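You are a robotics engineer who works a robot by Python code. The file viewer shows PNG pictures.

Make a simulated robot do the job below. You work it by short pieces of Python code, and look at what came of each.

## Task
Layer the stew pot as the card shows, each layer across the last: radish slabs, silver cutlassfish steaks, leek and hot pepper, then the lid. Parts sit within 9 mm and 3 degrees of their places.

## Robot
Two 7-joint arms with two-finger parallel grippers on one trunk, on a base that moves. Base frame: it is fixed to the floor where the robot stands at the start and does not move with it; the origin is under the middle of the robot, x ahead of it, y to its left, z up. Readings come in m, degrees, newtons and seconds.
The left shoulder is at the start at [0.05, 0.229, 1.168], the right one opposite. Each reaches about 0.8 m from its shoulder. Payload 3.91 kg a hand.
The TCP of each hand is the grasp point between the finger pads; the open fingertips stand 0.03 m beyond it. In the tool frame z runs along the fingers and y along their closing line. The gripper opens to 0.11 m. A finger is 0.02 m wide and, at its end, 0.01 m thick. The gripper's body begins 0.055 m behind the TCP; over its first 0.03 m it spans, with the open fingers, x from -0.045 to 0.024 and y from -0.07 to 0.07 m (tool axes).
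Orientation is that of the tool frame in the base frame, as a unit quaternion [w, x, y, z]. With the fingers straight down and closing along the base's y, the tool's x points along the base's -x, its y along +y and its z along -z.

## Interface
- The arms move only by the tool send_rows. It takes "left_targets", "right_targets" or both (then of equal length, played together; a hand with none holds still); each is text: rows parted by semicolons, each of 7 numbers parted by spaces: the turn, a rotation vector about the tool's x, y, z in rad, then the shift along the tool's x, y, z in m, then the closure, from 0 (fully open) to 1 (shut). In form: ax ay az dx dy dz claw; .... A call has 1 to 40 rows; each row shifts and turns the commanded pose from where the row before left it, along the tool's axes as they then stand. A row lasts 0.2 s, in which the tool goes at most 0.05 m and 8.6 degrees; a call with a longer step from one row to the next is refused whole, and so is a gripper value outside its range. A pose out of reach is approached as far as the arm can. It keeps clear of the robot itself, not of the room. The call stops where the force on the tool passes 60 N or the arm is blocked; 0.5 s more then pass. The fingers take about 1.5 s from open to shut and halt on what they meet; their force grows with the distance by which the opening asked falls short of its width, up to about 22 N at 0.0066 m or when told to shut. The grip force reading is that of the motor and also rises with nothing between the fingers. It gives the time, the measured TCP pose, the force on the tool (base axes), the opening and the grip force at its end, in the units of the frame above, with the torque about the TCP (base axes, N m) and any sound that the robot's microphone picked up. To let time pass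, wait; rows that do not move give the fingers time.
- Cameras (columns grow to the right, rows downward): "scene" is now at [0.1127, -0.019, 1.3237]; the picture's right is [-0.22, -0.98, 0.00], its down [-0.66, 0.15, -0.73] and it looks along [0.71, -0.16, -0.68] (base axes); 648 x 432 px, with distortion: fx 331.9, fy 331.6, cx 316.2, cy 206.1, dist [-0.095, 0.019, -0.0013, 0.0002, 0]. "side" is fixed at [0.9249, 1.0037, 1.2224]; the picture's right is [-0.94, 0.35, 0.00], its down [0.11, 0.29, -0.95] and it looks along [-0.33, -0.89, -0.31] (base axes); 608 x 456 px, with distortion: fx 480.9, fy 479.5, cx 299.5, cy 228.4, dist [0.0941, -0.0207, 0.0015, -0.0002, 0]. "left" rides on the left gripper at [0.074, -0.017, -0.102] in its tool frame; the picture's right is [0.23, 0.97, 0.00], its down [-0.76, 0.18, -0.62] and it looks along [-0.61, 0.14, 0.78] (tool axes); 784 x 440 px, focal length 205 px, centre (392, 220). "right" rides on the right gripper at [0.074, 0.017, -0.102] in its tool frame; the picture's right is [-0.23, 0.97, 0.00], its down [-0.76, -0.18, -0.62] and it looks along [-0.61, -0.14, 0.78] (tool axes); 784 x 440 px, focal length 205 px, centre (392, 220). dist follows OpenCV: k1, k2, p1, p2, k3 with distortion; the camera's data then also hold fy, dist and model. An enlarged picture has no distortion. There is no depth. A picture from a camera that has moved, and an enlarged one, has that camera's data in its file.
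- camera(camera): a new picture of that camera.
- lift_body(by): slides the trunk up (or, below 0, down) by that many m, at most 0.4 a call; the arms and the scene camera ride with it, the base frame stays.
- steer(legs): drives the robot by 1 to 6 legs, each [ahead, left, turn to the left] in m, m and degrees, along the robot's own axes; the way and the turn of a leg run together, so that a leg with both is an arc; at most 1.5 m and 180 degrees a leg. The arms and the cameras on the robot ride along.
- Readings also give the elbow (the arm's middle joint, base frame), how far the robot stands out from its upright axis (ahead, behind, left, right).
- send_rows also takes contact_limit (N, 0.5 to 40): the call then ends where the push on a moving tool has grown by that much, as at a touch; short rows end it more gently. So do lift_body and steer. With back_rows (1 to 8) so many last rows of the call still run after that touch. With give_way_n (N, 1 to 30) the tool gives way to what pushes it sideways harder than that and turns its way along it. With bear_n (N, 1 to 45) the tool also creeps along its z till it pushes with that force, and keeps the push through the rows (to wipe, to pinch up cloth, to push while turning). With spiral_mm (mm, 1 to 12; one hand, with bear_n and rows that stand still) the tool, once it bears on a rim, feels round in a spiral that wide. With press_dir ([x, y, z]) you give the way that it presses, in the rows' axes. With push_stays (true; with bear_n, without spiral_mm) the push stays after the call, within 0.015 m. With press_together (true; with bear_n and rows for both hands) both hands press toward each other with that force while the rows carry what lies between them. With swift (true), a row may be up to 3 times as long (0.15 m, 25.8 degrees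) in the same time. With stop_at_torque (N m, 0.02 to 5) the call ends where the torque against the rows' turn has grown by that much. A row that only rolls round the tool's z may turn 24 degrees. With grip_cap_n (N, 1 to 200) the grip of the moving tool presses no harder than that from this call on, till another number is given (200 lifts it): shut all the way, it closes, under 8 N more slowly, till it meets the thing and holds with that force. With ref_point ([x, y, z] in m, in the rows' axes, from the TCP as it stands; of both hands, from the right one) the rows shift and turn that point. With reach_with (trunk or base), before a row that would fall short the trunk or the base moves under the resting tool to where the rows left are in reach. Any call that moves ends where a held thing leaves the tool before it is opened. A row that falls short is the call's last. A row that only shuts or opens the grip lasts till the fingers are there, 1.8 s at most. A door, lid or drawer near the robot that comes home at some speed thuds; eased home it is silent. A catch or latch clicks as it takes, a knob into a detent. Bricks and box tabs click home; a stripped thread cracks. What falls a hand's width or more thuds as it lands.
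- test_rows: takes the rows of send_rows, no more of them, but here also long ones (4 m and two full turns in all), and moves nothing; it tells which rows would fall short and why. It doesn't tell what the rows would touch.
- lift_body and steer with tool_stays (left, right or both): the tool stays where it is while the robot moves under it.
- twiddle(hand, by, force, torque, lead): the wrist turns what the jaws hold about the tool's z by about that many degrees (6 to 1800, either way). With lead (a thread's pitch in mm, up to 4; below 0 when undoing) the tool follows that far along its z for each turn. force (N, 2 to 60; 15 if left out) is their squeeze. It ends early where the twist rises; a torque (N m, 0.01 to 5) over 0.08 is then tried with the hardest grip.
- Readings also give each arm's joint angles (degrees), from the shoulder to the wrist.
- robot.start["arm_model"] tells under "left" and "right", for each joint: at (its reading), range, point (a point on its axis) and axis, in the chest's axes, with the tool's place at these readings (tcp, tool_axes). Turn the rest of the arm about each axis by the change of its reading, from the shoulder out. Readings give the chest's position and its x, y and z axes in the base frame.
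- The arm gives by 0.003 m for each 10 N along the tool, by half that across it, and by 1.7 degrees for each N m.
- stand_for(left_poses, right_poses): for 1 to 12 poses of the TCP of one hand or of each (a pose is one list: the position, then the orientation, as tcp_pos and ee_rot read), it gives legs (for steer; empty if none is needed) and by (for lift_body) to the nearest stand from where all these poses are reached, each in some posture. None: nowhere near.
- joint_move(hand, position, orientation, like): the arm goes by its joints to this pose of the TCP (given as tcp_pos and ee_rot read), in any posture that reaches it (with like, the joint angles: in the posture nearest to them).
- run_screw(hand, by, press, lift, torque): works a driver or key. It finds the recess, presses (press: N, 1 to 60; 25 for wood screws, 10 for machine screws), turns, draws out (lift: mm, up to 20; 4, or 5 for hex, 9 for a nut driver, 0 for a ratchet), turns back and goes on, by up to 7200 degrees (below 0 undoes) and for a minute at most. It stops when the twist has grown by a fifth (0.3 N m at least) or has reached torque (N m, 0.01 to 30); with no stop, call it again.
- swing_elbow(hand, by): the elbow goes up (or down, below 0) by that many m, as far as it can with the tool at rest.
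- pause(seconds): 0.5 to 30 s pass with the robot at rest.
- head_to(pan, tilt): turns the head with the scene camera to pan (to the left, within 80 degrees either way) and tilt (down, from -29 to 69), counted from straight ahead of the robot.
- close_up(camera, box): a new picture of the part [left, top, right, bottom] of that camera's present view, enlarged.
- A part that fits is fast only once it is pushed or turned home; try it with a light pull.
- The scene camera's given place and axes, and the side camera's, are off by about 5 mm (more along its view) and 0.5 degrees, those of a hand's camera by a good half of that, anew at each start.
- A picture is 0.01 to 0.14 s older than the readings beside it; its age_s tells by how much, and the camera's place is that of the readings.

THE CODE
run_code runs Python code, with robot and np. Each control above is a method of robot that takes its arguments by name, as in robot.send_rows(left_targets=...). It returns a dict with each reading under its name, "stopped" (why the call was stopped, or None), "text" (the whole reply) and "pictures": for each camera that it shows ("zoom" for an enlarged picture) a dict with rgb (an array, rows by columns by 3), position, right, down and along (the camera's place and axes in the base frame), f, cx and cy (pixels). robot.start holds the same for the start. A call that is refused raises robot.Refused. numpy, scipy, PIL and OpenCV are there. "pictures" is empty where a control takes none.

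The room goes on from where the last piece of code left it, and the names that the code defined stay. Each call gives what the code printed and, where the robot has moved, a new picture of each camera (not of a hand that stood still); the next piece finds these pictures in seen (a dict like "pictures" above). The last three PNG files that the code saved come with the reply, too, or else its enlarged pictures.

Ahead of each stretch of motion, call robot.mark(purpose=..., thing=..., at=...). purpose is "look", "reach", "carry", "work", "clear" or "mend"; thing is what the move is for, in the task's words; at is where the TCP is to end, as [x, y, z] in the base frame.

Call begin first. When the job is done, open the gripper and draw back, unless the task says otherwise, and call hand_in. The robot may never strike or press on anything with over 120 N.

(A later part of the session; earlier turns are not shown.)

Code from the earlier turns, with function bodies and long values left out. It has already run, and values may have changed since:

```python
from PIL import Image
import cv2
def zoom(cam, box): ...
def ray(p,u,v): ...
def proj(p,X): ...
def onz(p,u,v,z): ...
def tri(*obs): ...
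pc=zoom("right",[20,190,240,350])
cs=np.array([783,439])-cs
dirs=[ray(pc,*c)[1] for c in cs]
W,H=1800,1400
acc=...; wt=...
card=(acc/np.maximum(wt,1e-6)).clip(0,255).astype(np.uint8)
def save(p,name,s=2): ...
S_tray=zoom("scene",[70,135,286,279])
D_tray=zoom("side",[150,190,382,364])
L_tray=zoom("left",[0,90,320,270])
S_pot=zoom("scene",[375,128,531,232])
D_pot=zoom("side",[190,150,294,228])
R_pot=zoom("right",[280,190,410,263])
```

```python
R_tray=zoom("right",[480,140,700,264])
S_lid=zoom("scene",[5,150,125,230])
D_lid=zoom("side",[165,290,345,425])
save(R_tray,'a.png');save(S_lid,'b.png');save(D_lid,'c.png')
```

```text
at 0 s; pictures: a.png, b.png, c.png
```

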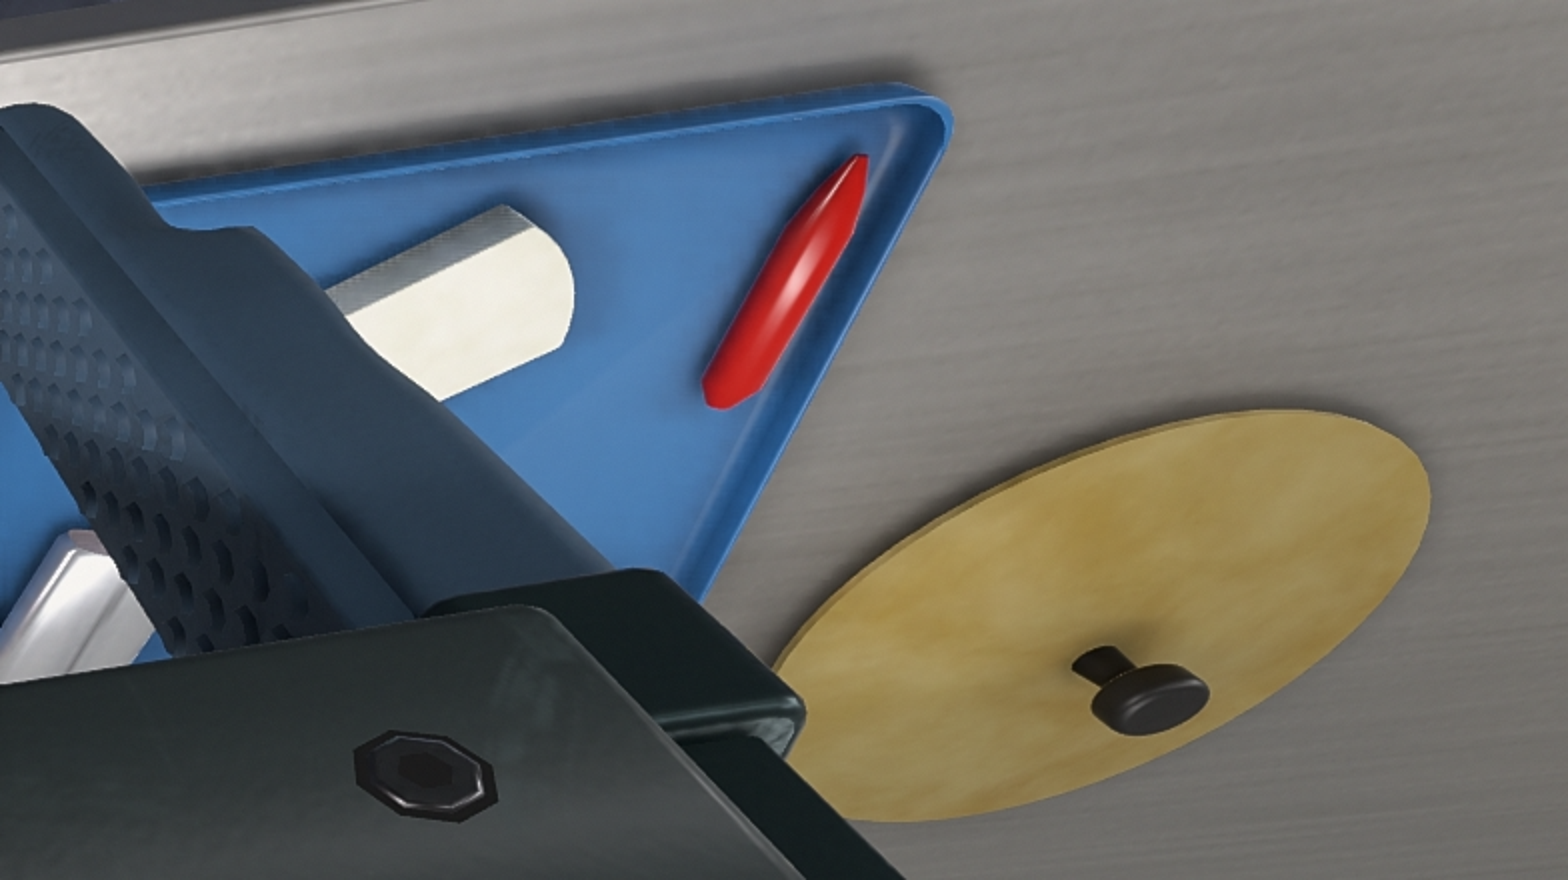

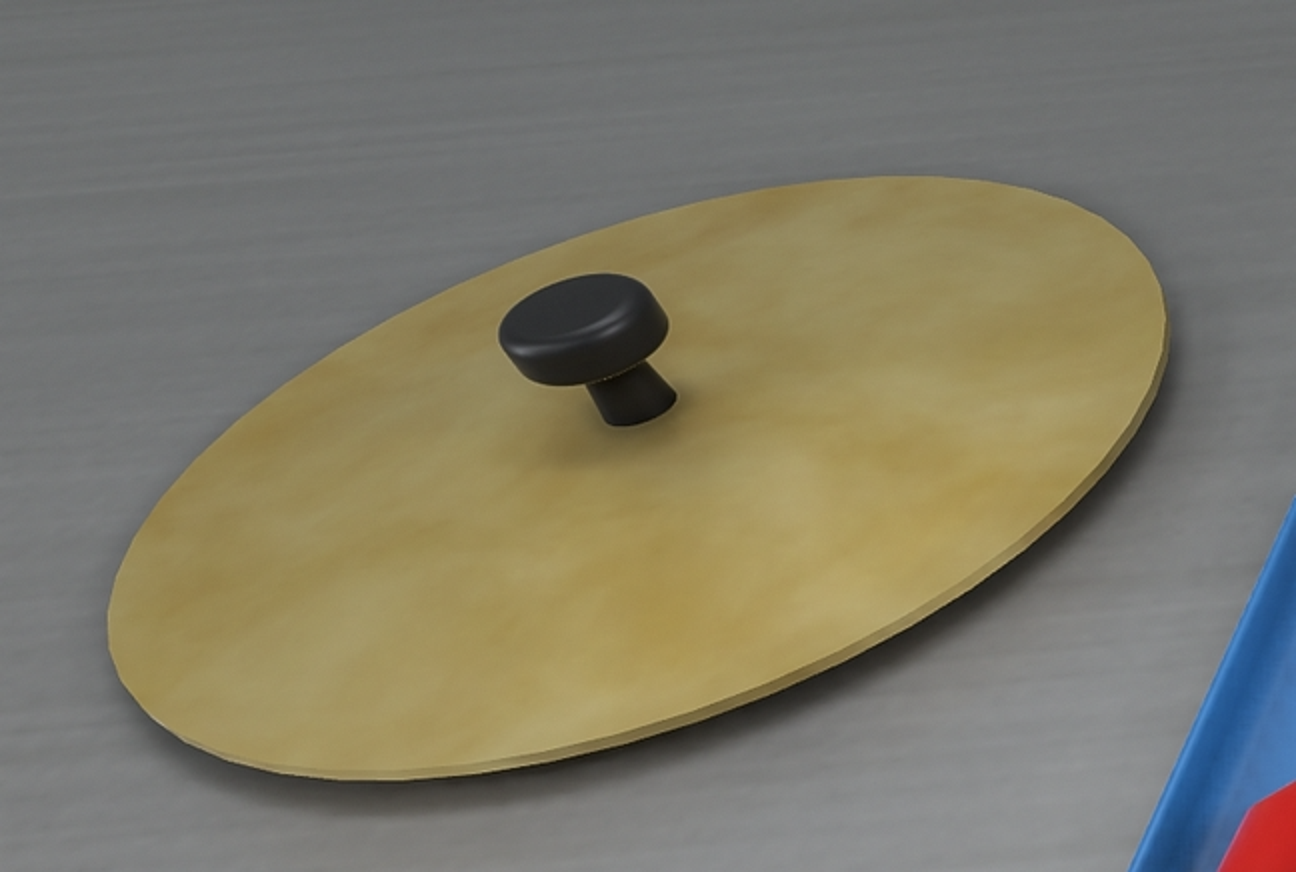

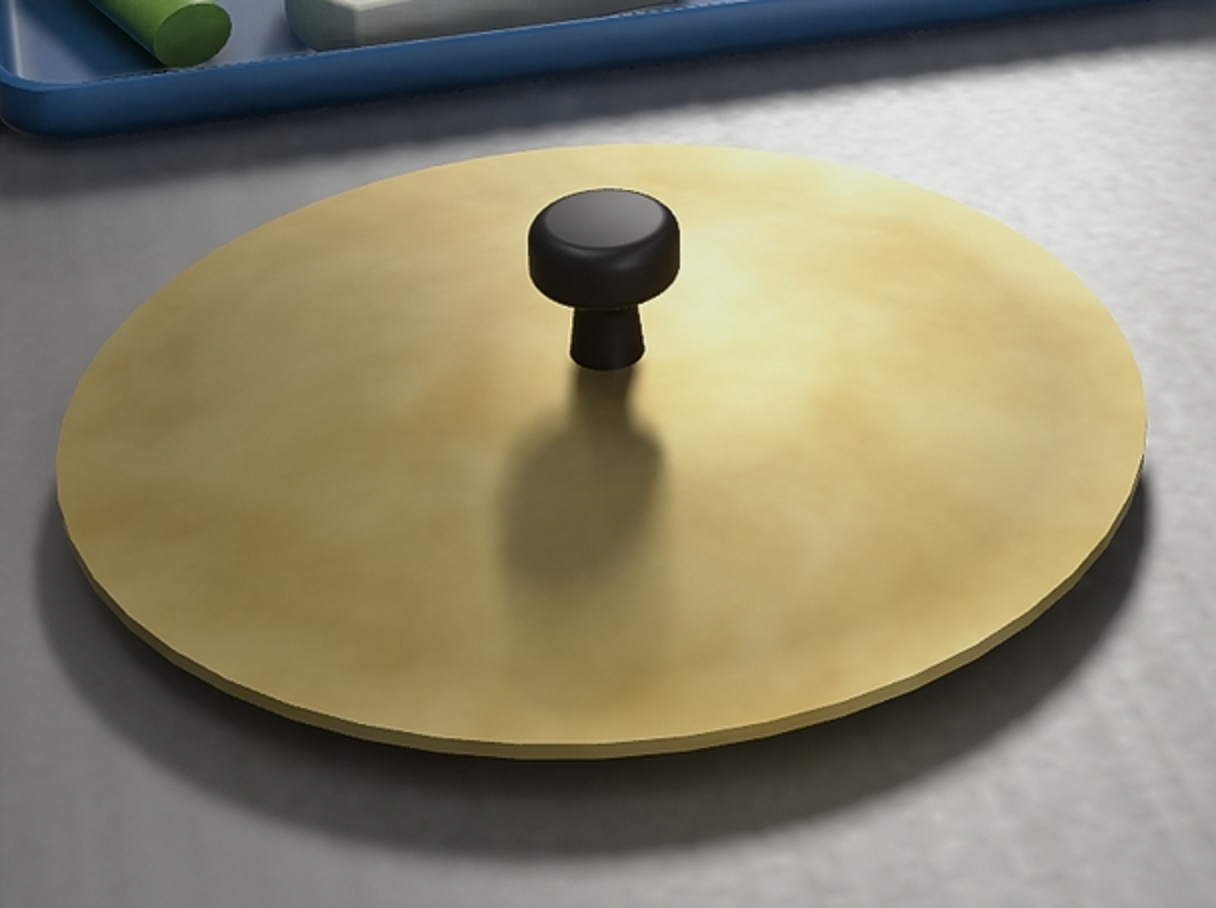

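```python
from scipy.optimize import least_squares
from scipy.spatial.transform import Rotation as Rot
np.set_printoptions(precision=4,suppress=True)
pts={
'A_nl':[('scene',S_tray,588,700),('left',L_tray,767,283),('side',D_tray,988,328),('right',R_tray,533,225)],
'A_nr':[('scene',S_tray,866,580),('left',L_tray,523,331),('side',D_tray,828,270)],
'A_fr':[('scene',S_tray,808,488),('left',L_tray,677,474),('side',D_tray,735,301)],
'A_fl':[('scene',S_tray,545,595),('left',L_tray,899,437),('side',D_tray,891,362),('right',R_tray,562,345)],
'A_nl_b':[('scene',S_tray,606,732),('left',L_tray,810,266),('side',D_tray,987,370),('right',R_tray,508,205)],
'B_nl':[('scene',S_tray,428,369),('side',D_tray,610,470)],
'B_nr':[('scene',S_tray,579,336),('side',D_tray,549,418)],
'B_fr':[('scene',S_tray,574,205),('side',D_tray,303,466)],
'B_fl':[('scene',S_tray,437,231),('side',D_tray,357,527)],
'pep_tip':[('scene',S_tray,256,767),('left',L_tray,1140,351),('side',D_tray,1102,452),('right',R_tray,861,156)],
'knob':[('scene',S_lid,572,310),('side',D_lid,603,219),('right',R_tray,1160,706)],
'h_root':[('scene',S_pot,298,520),('right',R_pot,905,462),('side',D_pot,795,422)],
'card_c':[('scene',S_tray,1224,188),('left',L_tray,484,709),('side',D_tray,240,258)],
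}
for k,o in pts.items():
    X,e=tri(*[(p,u/2,v/2) for c,p,u,v in o]); print(k,X,np.round(e,4))
def corr(p,d):
    q=dict(p); R=Rot.from_rotvec(d[3:]).as_matrix()
    q['position']=p['position']+d[:3]
    for a in('right','down','along'): q[a]=R@p[a]
    return q
cams=['scene','side','left','right']
sig={'scene':(0.004,0.006),'side':(0.004,0.006),'left':(0.002,0.004),'right':(0.002,0.004)}
names=list(pts)
def res(x):
    D={c:x[6*i:6*i+6] for i,c in enumerate(cams)}
    r=[]
    for c in cams: r+=list(D[c][:3]/sig[c][0])+list(D[c][3:]/sig[c][1])
    for j,k in enumerate(names):
        X=x[24+3*j:27+3*j]
        for c,p,u,v in pts[k]:
            r+=list((proj(corr(p,D[c]),X)[0]-[u/2,v/2])/(1.0 if k not in('h_root','knob','card_c') else 2.5))
    return np.array(r)
x0=np.concatenate([np.zeros(24)]+[tri(*[(p,u/2,v/2) for c,p,u,v in pts[k]])[0] for k in names])
s=least_squares(res,x0,x_scale=0.001)
D0={c:s.x[6*i:6*i+6] for i,c in enumerate(cams)}
print(D0); print(np.round(s.fun,1))
P={k:s.x[24+3*j:27+3*j] for j,k in enumerate(names)}
for k in P: print(k,P[k])
```

```text
A_nl [0.5286 0.1709 0.8701] [0.006  0.0031 0.001  0.0052]
A_nr [0.5641 0.0844 0.8687] [0.003  0.0041 0.0032]
A_fr [0.613  0.1052 0.8686] [0.0037 0.0048 0.0037]
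A_fl [0.5781 0.1908 0.8701] [0.0071 0.0038 0.0011 0.0059]
A_nl_b [0.5289 0.1714 0.8539] [0.0069 0.0024 0.0005 0.0061]
B_nl [0.7042 0.241  0.8688] [0.0016 0.0016]
B_nr [0.7114 0.1888 0.8686] [0.0019 0.0019]
B_fr [0.8014 0.2006 0.8682] [0.0011 0.0011]
B_fl [0.7939 0.2527 0.8679] [0.002 0.002]
pep_tip [0.5326 0.2723 0.8598] [0.007  0.0034 0.0021 0.0044]
knob [0.7765 0.4287 0.8974] [0.0071 0.002  0.0067]
h_root [ 0.5586 -0.3082  0.9049] [0.0068 0.0082 0.0049]
card_c [ 0.7838 -0.0613  0.8526] [0.0042 0.005  0.0027]
{'scene': array([ 0.0005,  0.0064,  0.0005,  0.0027, -0.0011,  0.0111]), 'side': array([ 0.0008, -0.002 , -0.0006,  0.0031, -0.0001, -0.0038]), 'left': array([-0.    ,  0.0001, -0.0018,  0.0037,  0.0016, -0.002 ]), 'right': array([-0.0003, -0.0012,  0.0018, -0.001 , -0.0021,  0.0019])}
[ 0.1  1.6  0.1  0.4 -0.2  1.8  0.2 -0.5 -0.1  0.5 -0.  -0.6 -0.   0.
 -0.9  0.9  0.4 -0.5 -0.2 -0.6  0.9 -0.2 -0.5  0.5  0.9  0.4 -0.1  0.5
  0.3  0.3  0.7  0.2 -0.1 -0.6 -0.  -0.4 -0.   0.3 -0.5 -0.4 -0.2 -0.7
 -0.5  0.3 -0.2 -0.2 -0.  -0.4  0.4  0.2 -0.2  0.6 -0.6  0.3  0.6  0.7
  0.4 -1.6 -1.2 -0.5  0.1 -0.4  0.3  0.3 -0.2  0.6 -0.5 -0.4  0.1 -0.3
  0.2  0.2 -0.1  0.5 -0.3 -0.3  0.1  0.1 -0.4  0.1 -0.8  0.4  0.5 -0.5
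  0.1  0.1  0.1  0.1  0.1  0.4 -0.1  0.1 -0.1  0.5  0.3  0.2  0.3 -0.4
  0.1  0.2  0.4  0.2]
A_nl [0.5282 0.1769 0.8698]
A_nr [0.5622 0.0942 0.87  ]
A_fr [0.6107 0.115  0.87  ]
A_fl [0.5774 0.1968 0.8701]
A_nl_b [0.5282 0.1773 0.854 ]
B_nl [0.7047 0.2549 0.8708]
B_nr [0.7119 0.2028 0.8704]
B_fr [0.8008 0.2154 0.8708]
B_fl [0.7934 0.2674 0.8706]
pep_tip [0.5319 0.2779 0.8599]
knob [0.7776 0.4386 0.8984]
h_root [ 0.5597 -0.3019  0.9046]
card_c [ 0.7795 -0.049   0.8544]
at 0 s; pictures: none, as the robot has not moved
```

```python
cS=lambda p:corr(p,D0['scene']); cD=lambda p:corr(p,D0['side']); cL=lambda p:corr(p,D0['left']); cR=lambda p:corr(p,D0['right'])
def fit_circle(obs,x0,fixz=None,fixr=None):
    t=np.linspace(0,2*np.pi,1441)
    def r(x):
        z=x[2] if fixz is None else fixz; R=x[3] if fixr is None else fixr
        C=np.stack([x[0]+R*np.cos(t),x[1]+R*np.sin(t),z+0*t],1)
        out=[]
        for p,uv in obs:
            c=proj(p,C)
            for q in np.array(uv)/2:
                i=np.argmin(((c[:-1]-q)**2).sum(1)); d=c[i+1]-c[i]; d/=np.linalg.norm(d)
                out.append(d[0]*(q-c[i])[1]-d[1]*(q-c[i])[0])
        return np.array(out)
    s=least_squares(r,x0,x_scale=0.001,diff_step=1e-5); return s.x,np.round(s.fun,1)
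rimS=[(211,310),(240,228),(340,161),(520,129),(700,155),(1010,298),(1093,450),(1040,567),(900,628),(780,640),(600,616),(400,543),(270,440)]
rimD=[(186,287),(300,224),(600,193),(900,214),(1018,268),(900,333),(570,364),(300,341)]
rimR=[(580,307),(700,352),(830,432),(940,555),(986,700),(976,775)]
print(fit_circle([(cS(S_pot),rimS),(cD(D_pot),rimD),(cR(R_pot),rimR)],[0.58,-0.39,0.92,0.1]))
lidS=[(108,630),(200,450),(400,312),(650,214),(900,176),(1100,217),(1165,310),(1090,470),(900,618),(650,721),(400,770),(200,745)]
lidD=[(57,470),(150,298),(350,187),(640,143),(900,183),(1080,285),(1146,420),(1080,568),(860,693),(570,744),(300,704),(130,612)]
lidR=[(1431,500),(1300,411),(1100,447),(900,550),(900,822),(1100,779),(1300,677)]
print(fit_circle([(cS(S_lid),lidS),(cD(D_lid),lidD),(cR(R_tray),lidR)],[0.777,0.438,0.86,0.1]))
def ortho(p,xc,yc,z,half,res=0.0003,grid=0.02):
    n=int(2*half/res)
    g=(np.arange(n)+0.5)*res-half
    Y,X=np.meshgrid(yc-g,xc-g)
    uv=proj(p,np.stack([X.ravel(),Y.ravel(),np.full(X.size,z)],1)).reshape(n,n,2).astype(np.float32)-0.5
    im=cv2.remap(p['rgb'],uv[...,0],uv[...,1],cv2.INTER_CUBIC)
    if grid:
        ov=im.copy()
        for x in np.arange(np.ceil((xc-half)/grid)*grid,xc+half,grid):
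            r=int((xc+half-x)/res); cv2.line(ov,(0,r),(n,r),(255,255,0),1); cv2.putText(im,'%.2f'%x,(2,r-2),0,0.4,(255,255,0));cv2.putText(ov,'%.2f'%x,(2,r-2),0,0.4,(255,255,0))
        for y in np.arange(np.ceil((yc-half)/grid)*grid,yc+half,grid):
            c=int((yc+half-y)/res); cv2.line(ov,(c,0),(c,n),(255,255,0),1); cv2.putText(im,'%.2f'%y,(c+2,12),0,0.4,(255,255,0));cv2.putText(ov,'%.2f'%y,(c+2,12),0,0.4,(255,255,0))
        im=cv2.addWeighted(im,0.7,ov,0.3,0)
    return im
Image.fromarray(ortho(cS(S_pot),0.58,-0.39,0.905,0.15)).save('a.png')
Image.fromarray(ortho(cS(S_tray),0.70,0.15,0.865,0.2,0.00033)).save('b.png')
Image.fromarray(ortho(cD(D_tray),0.70,0.15,0.865,0.2,0.00033)).save('c.png')
```

```text
(array([ 0.5815, -0.4012,  0.9244,  0.1074]), array([ 0.4,  0.5, -0. ,  1. , -1.8,  1.3, -1.2, -0.4, -0. ,  0.6, -0.3,
        1. , -0.1,  1. ,  2.2,  1.1, -0.3, -1.8,  0.3, -0.1, -1.3,  1. ,
        1.2,  1.2, -0.2, -1.3, -1.4]))
(array([0.7784, 0.4399, 0.859 , 0.108 ]), array([-3.5, -0.1, -0.3,  0.1,  0.5,  0.7,  0.7, -1. ,  0. , -1.5, -0.1,
       -0.6,  0. , -0.3,  1.3,  0.1, -1.4, -1.3,  1.9,  3.1,  0.2,  0.7,
       -1. , -1.1,  1.4,  0.4,  0.7, -0. ,  0.7,  0.2,  2.2]))
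at 0 s; pictures: a.png, b.png, c.png
```

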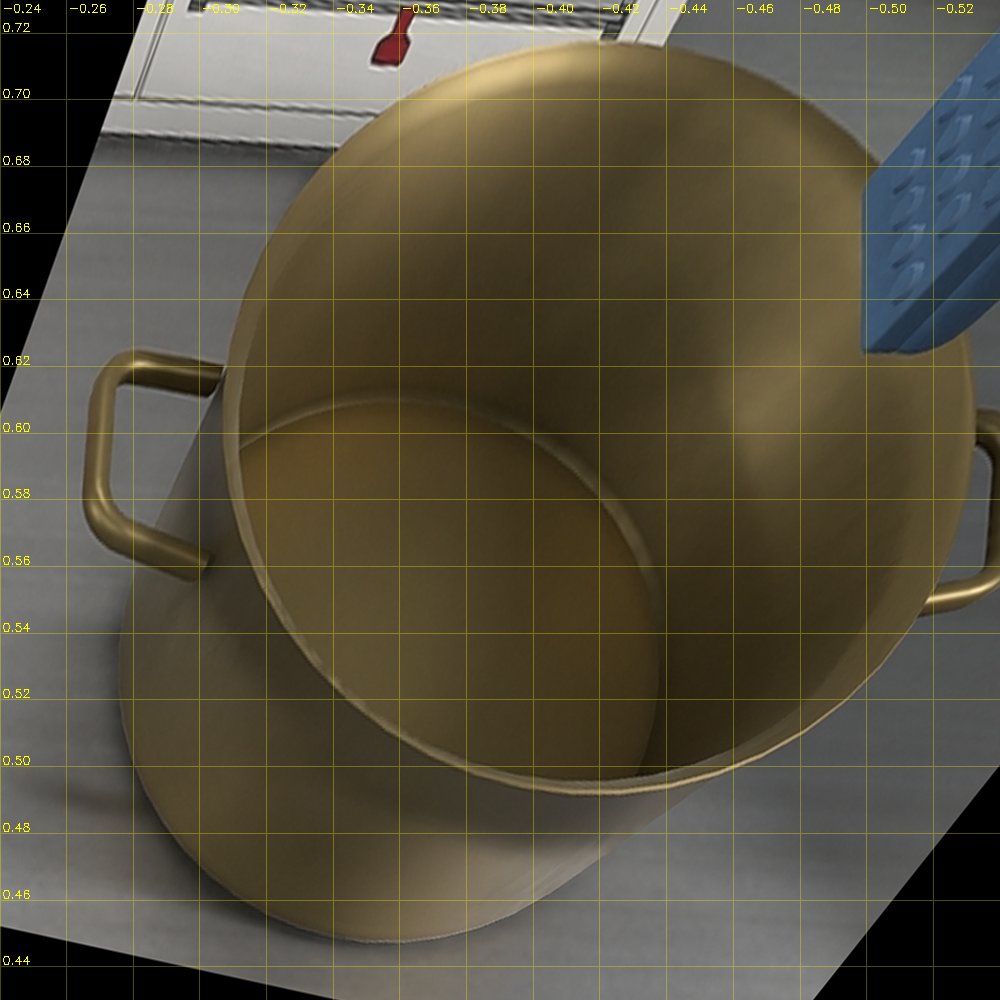

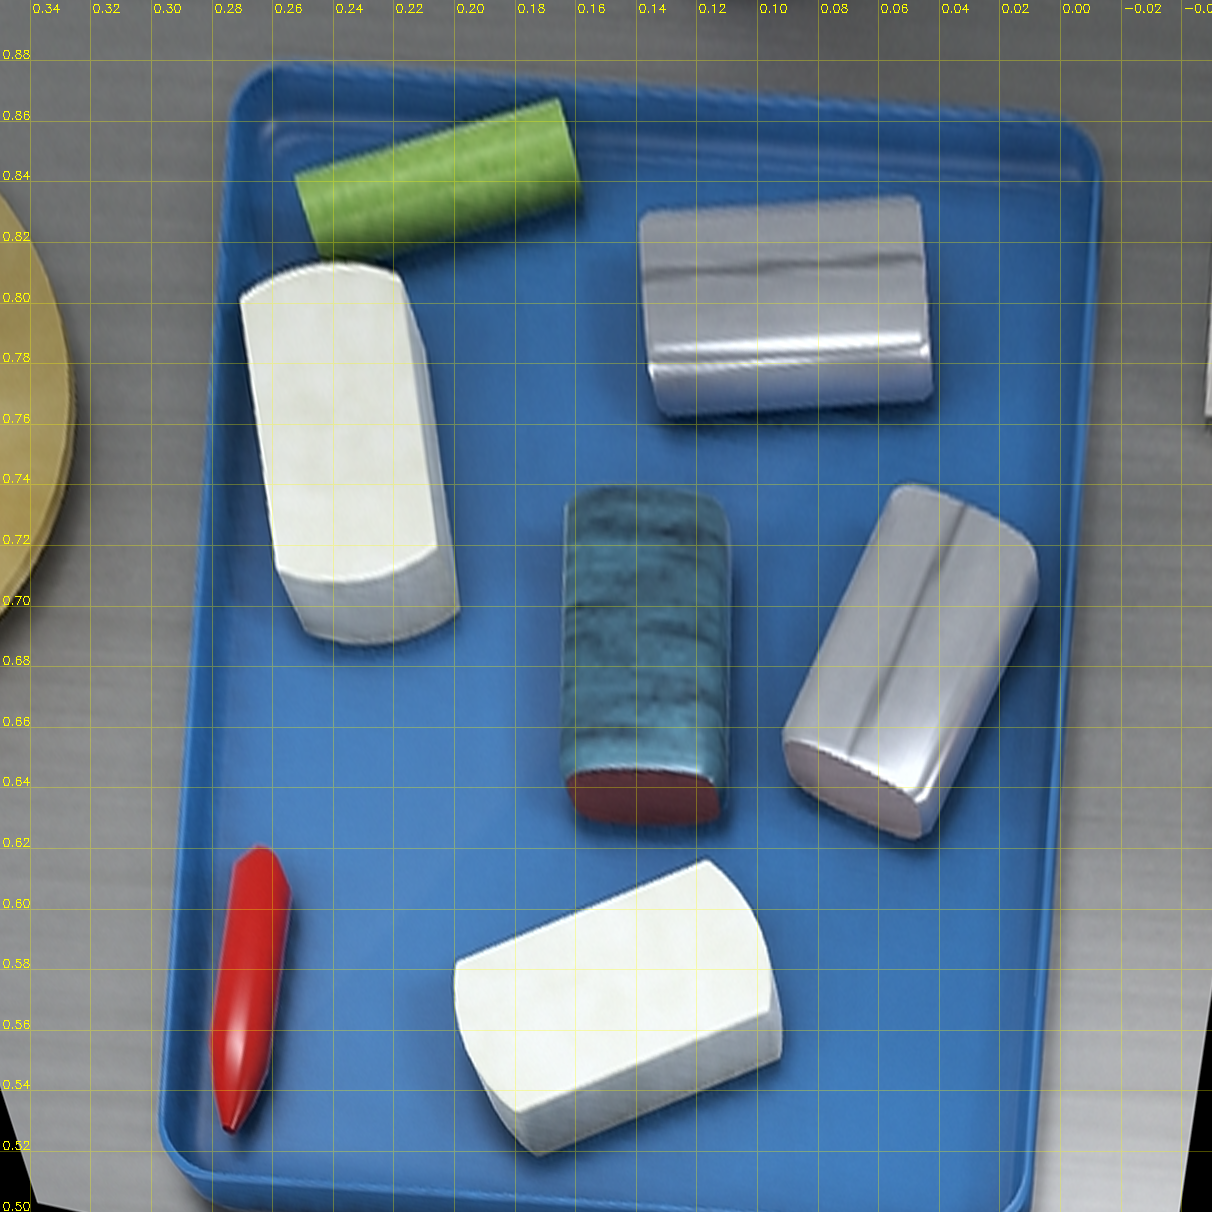

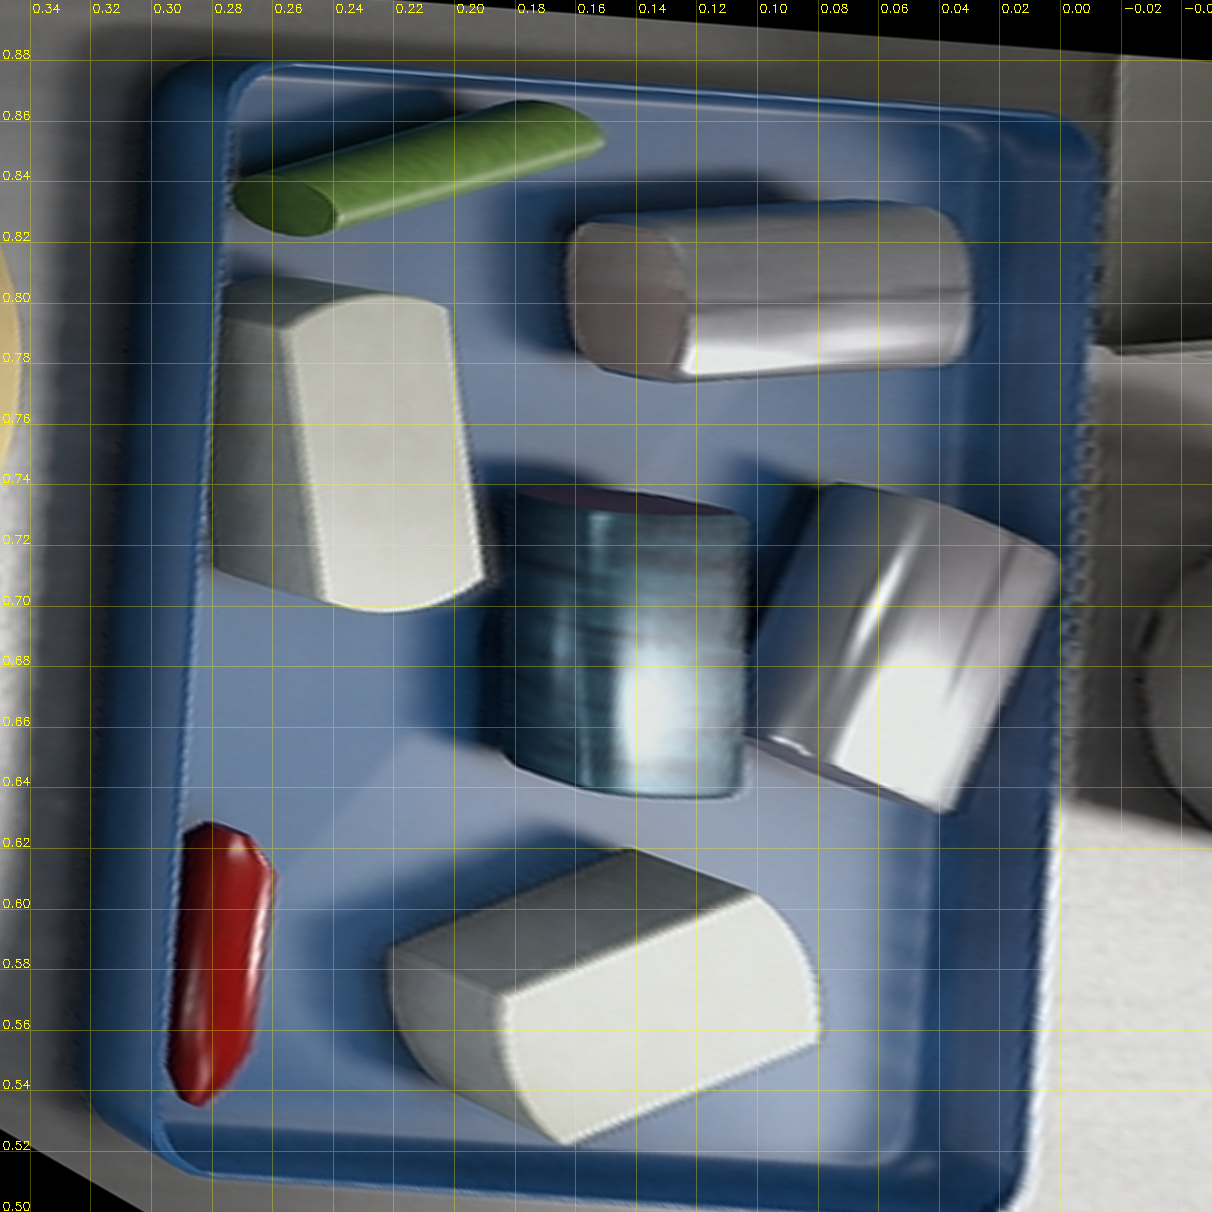

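```python
D_rob=zoom("side",[330,100,608,400]); save(D_rob,'a.png',1)
s0=cS(robot.start['pictures']['scene'])
for uv in [(0,310),(300,283),(600,240)]: print('edge',onz(s0,*uv,0.85))
print('leg foot',onz(s0,78,425,0))
def Rdown(yaw):
    # yaw 0: the start's orientation, closing along base y
    return Rot.from_euler('z',yaw,degrees=True).as_matrix()@np.diag([-1.,1,-1])
def quat(R):
    q=Rot.from_matrix(R).as_quat(); return [float(q[3]),float(q[0]),float(q[1]),float(q[2])]
def pose(p,yaw): return [float(a) for a in p]+quat(Rdown(yaw))
A=np.mean([P[k] for k in('A_nl','A_nr','A_fr','A_fl')],0); d=P['A_nr']+P['A_fr']-P['A_nl']-P['A_fl']; yA=np.degrees(np.arctan2(d[1],d[0]))
B=np.mean([P[k] for k in('B_nl','B_nr','B_fr','B_fl')],0); d=P['B_fl']+P['B_fr']-P['B_nl']-P['B_nr']; yB=np.degrees(np.arctan2(d[1],d[0]))
print(A,yA,B,yB)
L=[pose([A[0],A[1],0.887],yA),pose([B[0],B[1],0.887],yB),pose([0.802,0.093,0.887],3),pose([0.685,0.05,0.887],66),pose([0.845,0.21,0.887],-74),pose([0.578,0.273,0.887],-5),pose([0.778,0.44,0.91],0),pose([0.58,-0.435,0.887],-3.5),pose([0.58,-0.435,1.0],-3.5)]
print(robot.stand_for(left_poses=L)['text'])
print(robot.stand_for(right_poses=L)['text'])
```

```text
edge [0.4733 0.4559 0.85  ]
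edge [ 0.4314 -0.0518  0.85  ]
edge [ 0.392  -0.6526  0.85  ]
leg foot [0.552  0.7768 0.    ]
[0.5696 0.1457 0.87  ] -67.74261491749195 [0.7527 0.2351 0.8707] 8.062340988624692
legs: [[0.225, -0.15, 0.0], [0.0, 0.0, -30.0]]
by: 0.0
legs: [[0.225, 0.075, 0.0], [0.0, 0.0, 60.0]]
by: 0.1
at 0 s; pictures: scene, side, a.png
```

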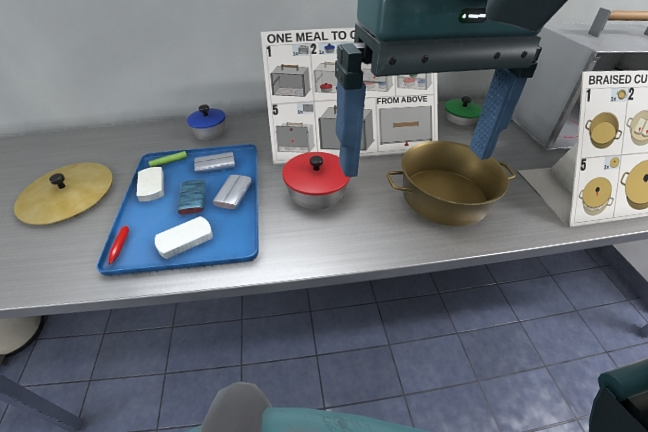

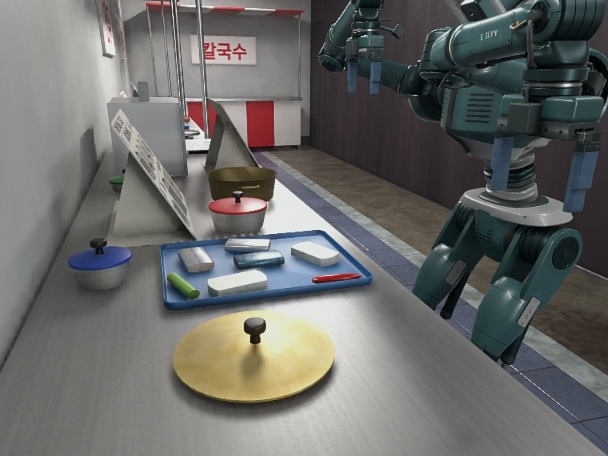

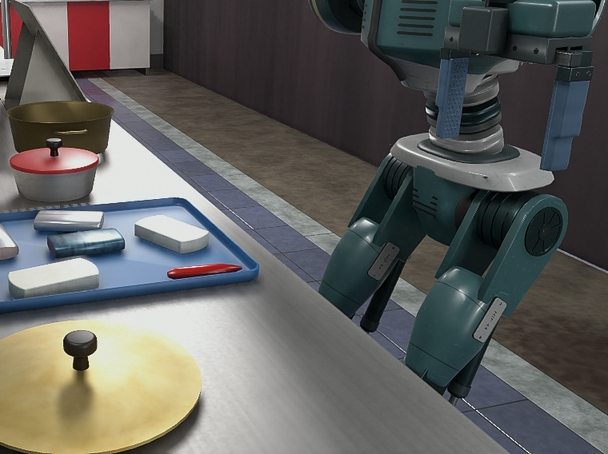

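```python
d0=cD(robot.start['pictures']['side'])
print('card1 top left',tri((s0,261,32),(d0,111,124)))
print('red knob top',tri((s0,317,159),(d0,238,192)))
print('card2 top left',tri((s0,582,72),(cR(pc),783.5-243,439.5-51)),'bottom left',tri((s0,570,226),(cR(pc),783.5-157,439.5-410)))
AM=robot.start['arm_model']
def fk(h,q):
    m=AM[h]; R=np.eye(3); t=np.zeros(3); ps=[];ax=[]
    for i in range(7):
        p=np.array(m['point'][i]); a=np.array(m['axis'][i]); a=a/np.linalg.norm(a)
        ps.append(R@p+t); ax.append(R@a)
        Ri=Rot.from_rotvec(a*np.radians(q[i]-m['at'][i])).as_matrix()
        t=t+R@(p-Ri@p); R=R@Ri
    return R@np.array(m['tcp'])+t, R@np.array(m['tool_axes']).T, ps, ax
def ik(h,p,R,q0,ez=None):
    lo,hi=np.array(AM[h]['range']).T
    def r(q):
        a,b,ps,_=fk(h,q)
        return np.concatenate([(a-p)*300,Rot.from_matrix(b@R.T).as_rotvec()*100,((q-(lo+hi)/2)/((hi-lo)/2))**3*0.5])
    s=least_squares(r,np.clip(q0,lo+1,hi-1),bounds=(lo,hi),max_nfev=60)
    a,b,ps,_=fk(h,s.x)
    return s.x,np.linalg.norm(a-p),np.degrees(np.linalg.norm(Rot.from_matrix(b@R.T).as_rotvec())),ps[3]
seq=[('B',[B[0],B[1],0.887],-172),('pot',[0.58,-0.435,0.887],-183.5),('A',[A[0],A[1],0.887],-247.7),('Aup',[A[0],A[1],1.0],-247.7),('f1',[0.802,0.093,0.887],-177),('f2',[0.685,0.05,0.887],-114),('leek',[0.845,0.21,0.887],-254),('pep',[0.578,0.273,0.887],-185),('potp',[0.58,-0.425,0.92],-363.5),('lid',[0.778,0.44,0.91],-150),('potup',[0.58,-0.40,1.05],-200)]
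for base in [(0.17,-0.10,-30),(0.16,-0.08,-35)]:
    print(base)
    Rb=Rot.from_euler('z',base[2],degrees=True).as_matrix(); c=np.array([base[0],base[1],1.168])
    for n,p,y in seq:
        q,e,ea,el=ik('left',Rb.T@(np.array(p)-c),Rb.T@Rdown(y),[70,40,-60,70,-70,80,0 if n!='potp' else -90])
        q2,e2,ea2,el2=ik('left',Rb.T@(np.array(p)-c),Rb.T@Rdown(y),[103,-4,86,85,77,96,0 if n!='potp' else -90])
        print(n,np.round(q),round(e,4),round(ea,1),Rb@el+c,'|',np.round(q2),round(e2,4),round(ea2,1))
```

```text
card1 top left (array([ 0.9274, -0.0593,  1.115 ]), [5.7044308232575034e-05, 5.7044308232710444e-05])
red knob top (array([ 0.6597, -0.131 ,  0.9359]), [0.000493039215805674, 0.0004930392158057842])
card2 top left (array([ 0.5691, -0.598 ,  1.1216]), [0.0002130636212115517, 0.00021306362121160285]) bottom left (array([ 0.434 , -0.6067,  0.8586]), [0.0005695142218914316, 0.0005695142218914792])
(0.17, -0.1, -30)
B [  4.  97. -29.  89. -82.  66.  33.] 0.0 0.0 [0.4956 0.333  1.1983] | [ 93.   9. 109.  89.  87.  71. -59.] 0.0 0.0
pot [ 82. -10. -96.  47. -92.  81.  85.] 0.0 0.0 [ 0.5498 -0.1395  1.1244] | [ 80. -23. 147.   2.  37.  83.  48.] 0.0875 8.6
A [  25.  112.  -61.  135. -100.   52.   -5.] 0.0 0.0 [0.4444 0.3445 1.2646] | [ 108.   -8.  125.  135.  100.   55. -163.] 0.0 0.0
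Aup [ 49. 121. -56. 139. -79.  73. -15.] 0.0 0.0 [0.3773 0.3619 1.2718] | [ 146.   -5.  124.  139.   54.   38. -135.] 0.0 0.0
f1 [ 73.  72. -84.  83. -94.  79.  44.] 0.0 0.0 [0.5662 0.2699 1.1363] | [ 95.  -5. 113.  83.  82.  68. -42.] 0.0 0.0
f2 [  60.   80.  -74.  113. -100.   79.  129.] 0.0 0.0 [0.5343 0.3033 1.1372] | [117. -11. 138. 113.  76.  43.  12.] 0.0 0.0
leek [ 70.  74. -81.  62. -90.  79. -57.] 0.0 0.0 [0.5585 0.279  1.1366] | [  87.   15.  105.   62.   86.   76. -121.] 0.0 0.0
pep [ 31. 124. -79. 122. -82.  40.  22.] 0.0 0.0 [0.3944 0.3444 1.3042] | [ 102.   15.  113.  122.   94.   61. -110.] 0.0 0.0
potp [ 87.  -7. -98.  54. -88.  82. -93.] 0.0 0.0 [ 0.5642 -0.1273  1.1495] | [  84.  -23.  147.    2.   38.   87. -132.] 0.089 8.7
lid [ 40.  88. -56.  42. -79.  79.  12.] 0.0 0.0 [0.5043 0.3286 1.1556] | [ 86.  49. 105.  41.  83.  80. -30.] 0.0 0.0
potup [ 105.   -1. -101.   63.  -71.   87.   72.] 0.0 0.0 [ 0.5737 -0.0994  1.2468] | [ 99. -23. 147.   2.  43. 102.  33.] 0.0882 8.3
(0.16, -0.08, -35)
B [  8. 104. -42.  91. -74.  58.  33.] 0.0 0.0 [0.5113 0.3244 1.2326] | [ 93.  13. 109.  91.  87.  70. -60.] 0.0 0.0
pot [ 82.  -7. -96.  46. -92.  81.  84.] 0.0 0.0 [ 0.5487 -0.1398  1.1253] | [ 81. -23. 147.   2.  34.  82.  53.] 0.056 5.5
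A [  29.  115.  -67.  137. -100.   50.   -2.] 0.0 0.0 [0.4567 0.3432 1.2737] | [ 104.   -7.  121.  137.  103.   60. -162.] 0.0 0.0
Aup [ 55. 124. -62. 140. -79.  74. -14.] 0.0 0.0 [0.3834 0.3689 1.2669] | [ 145.   -4.  120.  140.   57.   39. -137.] 0.0 0.0
f1 [ 68.  77. -80.  84. -94.  78.  45.] 0.0 0.0 [0.571  0.2755 1.1384] | [ 94.  -2. 111.  84.  84.  69. -42.] 0.0 0.0
f2 [ 51.  85. -66. 114. -99.  78. 131.] 0.0 0.0 [0.5426 0.3063 1.1443] | [115. -10. 134. 114.  79.  46.  11.] 0.0 0.0
leek [ 64.  80. -76.  65. -89.  78. -55.] 0.0 0.0 [0.5613 0.2869 1.1402] | [  87.   18.  105.   65.   86.   76. -122.] 0.0 0.0
pep [ 28. 128. -83. 123. -79.  35.  23.] 0.0 0.0 [0.4155 0.3354 1.3222] | [ 104.   20.  113.  123.   94.   59. -111.] 0.0 0.0
potp [ 87.  -3. -98.  53. -88.  82. -93.] 0.0 0.0 [ 0.5638 -0.1274  1.1499] | [  84.  -23.  147.    2.   35.   87. -127.] 0.0593 5.8
lid [  4.  99. -46.  46. -52.  68.   9.] 0.0 0.0 [0.5191 0.325  1.2007] | [ 89.  52. 107.  46.  79.  78. -32.] 0.0 0.0
potup [ 105.    2. -101.   62.  -72.   88.   73.] 0.0 0.0 [ 0.5748 -0.0993  1.2449] | [ 99. -23. 147.   2.  40. 102.  38.] 0.0634 6.0
at 0 s; pictures: none, as the robot has not moved
```

```python
from scipy.interpolate import CubicSpline
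ST=dict(robot.start)
def Rq(q): return Rot.from_quat([q[1],q[2],q[3],q[0]]).as_matrix()
def cur(h='left'): return np.array(ST[h+'_tcp_pos']),Rq(ST[h+'_ee_rot'])
def yaw_of(R): return np.degrees(np.arctan2(-R[1,0],-R[0,0]))
def rows_from(p0,R0,path):
    out=[]
    for p,R,c in path:
        rv=Rot.from_matrix(R0.T@R).as_rotvec(); d=R0.T@(np.array(p)-p0)
        out.append(' '.join('%.5f'%v for v in [*rv,*d,c])); p0,R0=np.array(p),R
    return ';'.join(out)
def lin(way,step=0.1,astep=40):
    path=[]
    for (p0,y0),(p1,y1) in zip(way[:-1],way[1:]):
        p0=np.array(p0);p1=np.array(p1)
        n=int(max(1,np.ceil(np.linalg.norm(p1-p0)/step),np.ceil(abs(y1-y0)/astep)))
        for i in range(1,n+1): path.append((p0+(p1-p0)*i/n,Rdown(y0+(y1-y0)*i/n),0))
    return path
def rel(base,way):
    Rb=Rot.from_euler('z',base[2],degrees=True).as_matrix()
    return [(Rb.T@(np.array(p)-[base[0],base[1],0]),y-base[2]) for p,y in way]
p0,R0=cur()
for base in [(0.17,-0.10,-30),(0.15,-0.06,-45)]:
  for way in ([([B[0],B[1],0.97],-172),([B[0],B[1],0.887],-172),([B[0],B[1],0.99],-172),([0.58,-0.435,0.99],-183.5),([0.58,-0.435,0.887],-183.5)],
            [([A[0],A[1],0.97],-67.7),([A[0],A[1],0.887],-67.7),([A[0],A[1],0.99],-67.7),([0.58,-0.435,0.99],-183.5),([0.58,-0.435,0.887],-183.5)],
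            [([B[0],B[1],0.97],8),([B[0],B[1],0.887],8),([B[0],B[1],0.99],8),([0.58,-0.435,0.99],-183.5),([0.58,-0.435,0.887],-183.5)]):
    path=lin([(p0,0)]+rel(base,way))
    print(base,len(path),robot.test_rows(left_targets=rows_from(p0,R0,path))['text'])
```

```text
(0.17, -0.1, -30) 16 left hand would fall short: row 10, 11, 12, 13, 14, 15, 16 (row 10: the arm would meet the robot's body; short by 0.022 m and 0.0 degrees; another posture of the arm reaches the last pose; with reach_with the robot looks for a place from which the rows are in reach)
(0.17, -0.1, -30) 14 left hand would fall short: row 8, 9, 10, 11, 12, 13, 14 (row 8: the arm would meet the robot's body; short by 0.082 m and 16.0 degrees; another posture of the arm reaches the last pose; with reach_with the robot looks for a place from which the rows are in reach)
(0.17, -0.1, -30) 14 left hand would fall short: row 8, 9, 10, 11, 12, 13, 14 (row 8: the arm would meet the robot's body; short by 0.02 m and 6.0 degrees; another posture of the arm reaches the last pose; with reach_with the robot looks for a place from which the rows are in reach)
(0.15, -0.06, -45) 16 left hand would fall short: row 11, 12, 13, 14, 15, 16 (row 11: the arm would meet the robot's body; short by 0.032 m and 1.0 degrees; another posture of the arm reaches the last pose; with reach_with the robot looks for a place from which the rows are in reach)
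(0.15, -0.06, -45) 14 left hand would fall short: row 7, 8, 9, 10, 11, 12, 13, 14 (row 7: joint 4 at its end (1 is at the shoulder); short by 0.033 m and 6.0 degrees; another posture of the arm reaches the last pose; with reach_with the robot looks for a place from which the rows are in reach)
(0.15, -0.06, -45) 15 left hand would fall short: row 10, 11, 12, 13, 14, 15 (row 10: the arm would meet the robot's body; short by 0.029 m and 8.0 degrees; another posture of the arm reaches the last pose; with reach_with the robot looks for a place from which the rows are in reach)
at 0 s; pictures: scene, side
```

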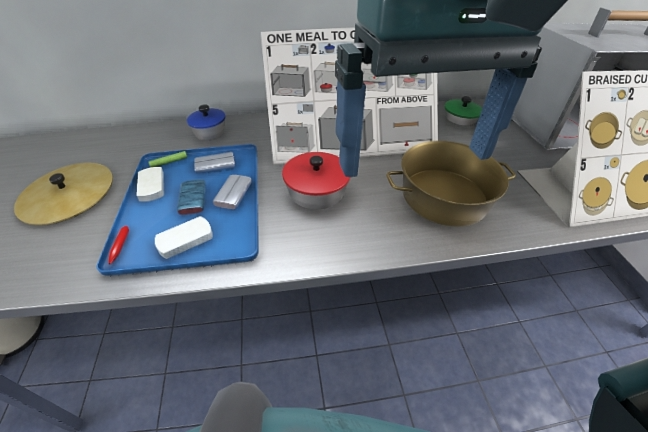

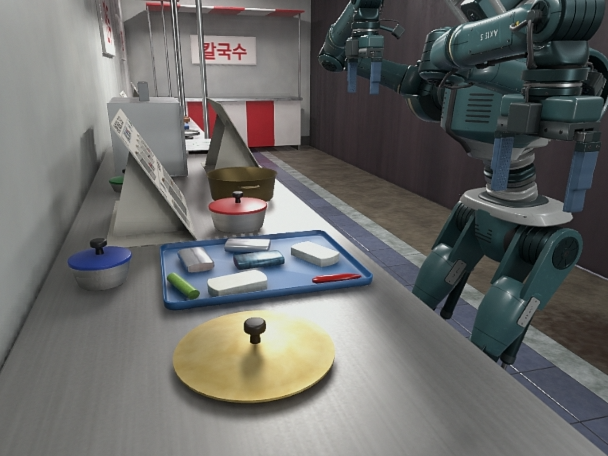

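```python
def upd(r):
    for k,v in r.items():
        if k not in('pictures',): ST[k]=v
    return r
def show(r):
    upd(r); p,R=cur()
    print('t',r.get('t'),'stopped',r['stopped'],'| tcp',p,'yaw %.2f'%yaw_of(R),'z-axis',R[:,2],'gap',ST['left_finger_gap'],'grip',ST['left_grasp_force'],'F',ST['left_contact_force'],'q',ST['left_joint angles'],'elbow',ST['left_elbow'],'chest',ST['chest position'])
    for l in r['text'].split('\n'):
        if 'sound' in l.lower() or 'heard' in l.lower(): print(l)
base=(0.165,-0.09,-33)
(pB,yBr),=rel(base,[([B[0],B[1],0.99],yB-180)])
robot.mark(purpose="reach",thing="radish slab",at=[float(B[0]),float(B[1]),0.887])
try:
    r=robot.joint_move(hand="left",position=[float(a) for a in pB],orientation=quat(Rdown(yBr)),like=[75,100,-78,90,-80,90,30])
    print(r['text']); show(r)
except robot.Refused as e: print('refused',e)
```

```text
t: 6.4
left_tcp_pos: [0.3169, 0.5924, 0.9901]
left_ee_rot: [-0.001, 0.936, 0.352, 0.001]
left_contact_force: [0.8, -0.5, 0.7]
left_torque: [0.02, -0.02, 0.0]
left_finger_gap: 0.1104
left_grasp_force: 0.1
left_joint angles: [72.1, 99.7, -73.1, 92.6, -87.2, 89.0, 34.6]
left_elbow: [0.0202, 0.5372, 1.1833]
right_tcp_pos: [0.3199, -0.1478, 1.194]
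right_ee_rot: [0.0, 0.0, 1.0, 0.0]
right_contact_force: [-0.5, -0.8, -0.7]
right_torque: [0.03, -0.02, 0.0]
right_finger_gap: 0.11
right_grasp_force: 0.1
right_joint angles: [111.5, 41.5, -69.9, 116.6, -58.2, 111.5, -95.8]
right_elbow: [0.2735, -0.4205, 1.263]
trunk travel left (down, up): [-0.388, 0.115]
robot x, y, heading: [-0.0004, 0.0009, -0.0]
stands out: [0.382, 0.295, 0.679, 0.487]
chest position: [-0.0004, 0.0001, 1.1679]
chest axes: [[1.0, 0.0, 0.0], [0.0, 1.0, 0.0], [0.0, 0.0, 1.0]]
head pan, tilt: [-12.8, 42.9]
t 6.4 stopped None | tcp [0.3169 0.5924 0.9901] yaw -138.78 z-axis [ 0.0012  0.0026 -1.    ] gap 0.1104 grip 0.1 F [0.8, -0.5, 0.7] q [72.1, 99.7, -73.1, 92.6, -87.2, 89.0, 34.6] elbow [0.0202, 0.5372, 1.1833] chest [-0.0004, 0.0001, 1.1679]
at 6 s; pictures: scene, left, side
```

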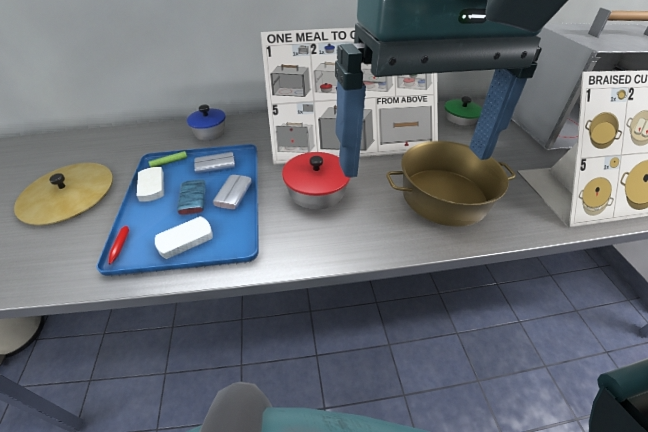

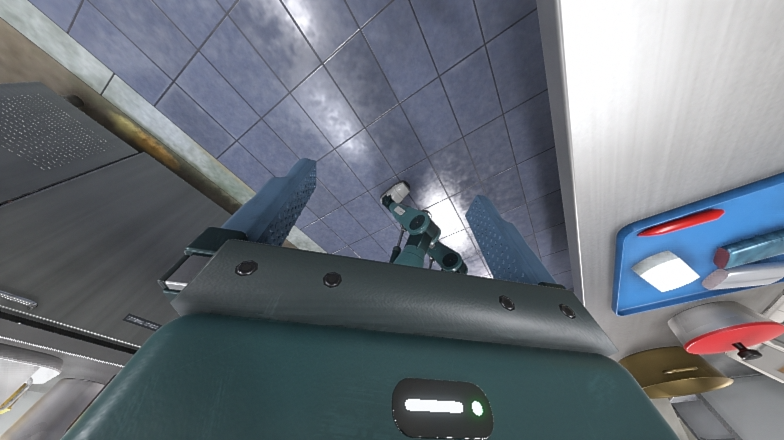

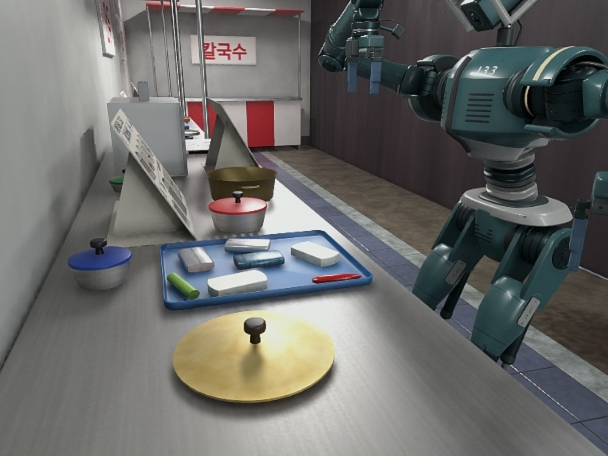

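```python
p0,R0=cur(); y0=yaw_of(R0)
via=[0.68,-0.08,1.0]
def pp(pk,yk,pl,yl):
    return [([pk[0],pk[1],0.95],yk),([pk[0],pk[1],0.886],yk),([pk[0],pk[1],0.95],yk),(via,(yk+yl)/2),([pl[0],pl[1],1.0],yl),(pl,yl),([pl[0],pl[1],1.0],yl)]
T1=pp(B,-172,[0.58,-0.435,0.885],-183.5)+[(via,-215)]+pp(A,-247.7,[0.584,-0.367,0.885],-183.5)
T2=pp([0.802,0.093],-177,[0.613,-0.403,0.90],-183.5)+[(via,-150)]+pp([0.685,0.05],-114,[0.55,-0.40,0.90],-183.5)
T3=pp([0.845,0.21],-254,[0.583,-0.38,0.915],-183.5)+[(via,-185)]+pp([0.578,0.273],-185,[0.58,-0.423,0.915],-363.5)
T4=pp([0.778,0.44],-150,[0.5815,-0.401,0.98],-200)
for base in [(0.165,-0.09,-33)]:
  for way in (T1,T2,T3,T4):
    path=lin([(p0,y0)]+rel(base,way),step=0.15)
    print(base,len(path),robot.test_rows(left_targets=rows_from(p0,R0,path))['text'])
L_pep=zoom("left",[600,180,784,284]); save(L_pep,'a.png',1)
```

```text
(0.165, -0.09, -33) 25 every row is in reach
(0.165, -0.09, -33) 23 every row is in reach
(0.165, -0.09, -33) 29 every row is in reach
(0.165, -0.09, -33) 13 every row is in reach
at 6 s; pictures: scene, side, a.png
```

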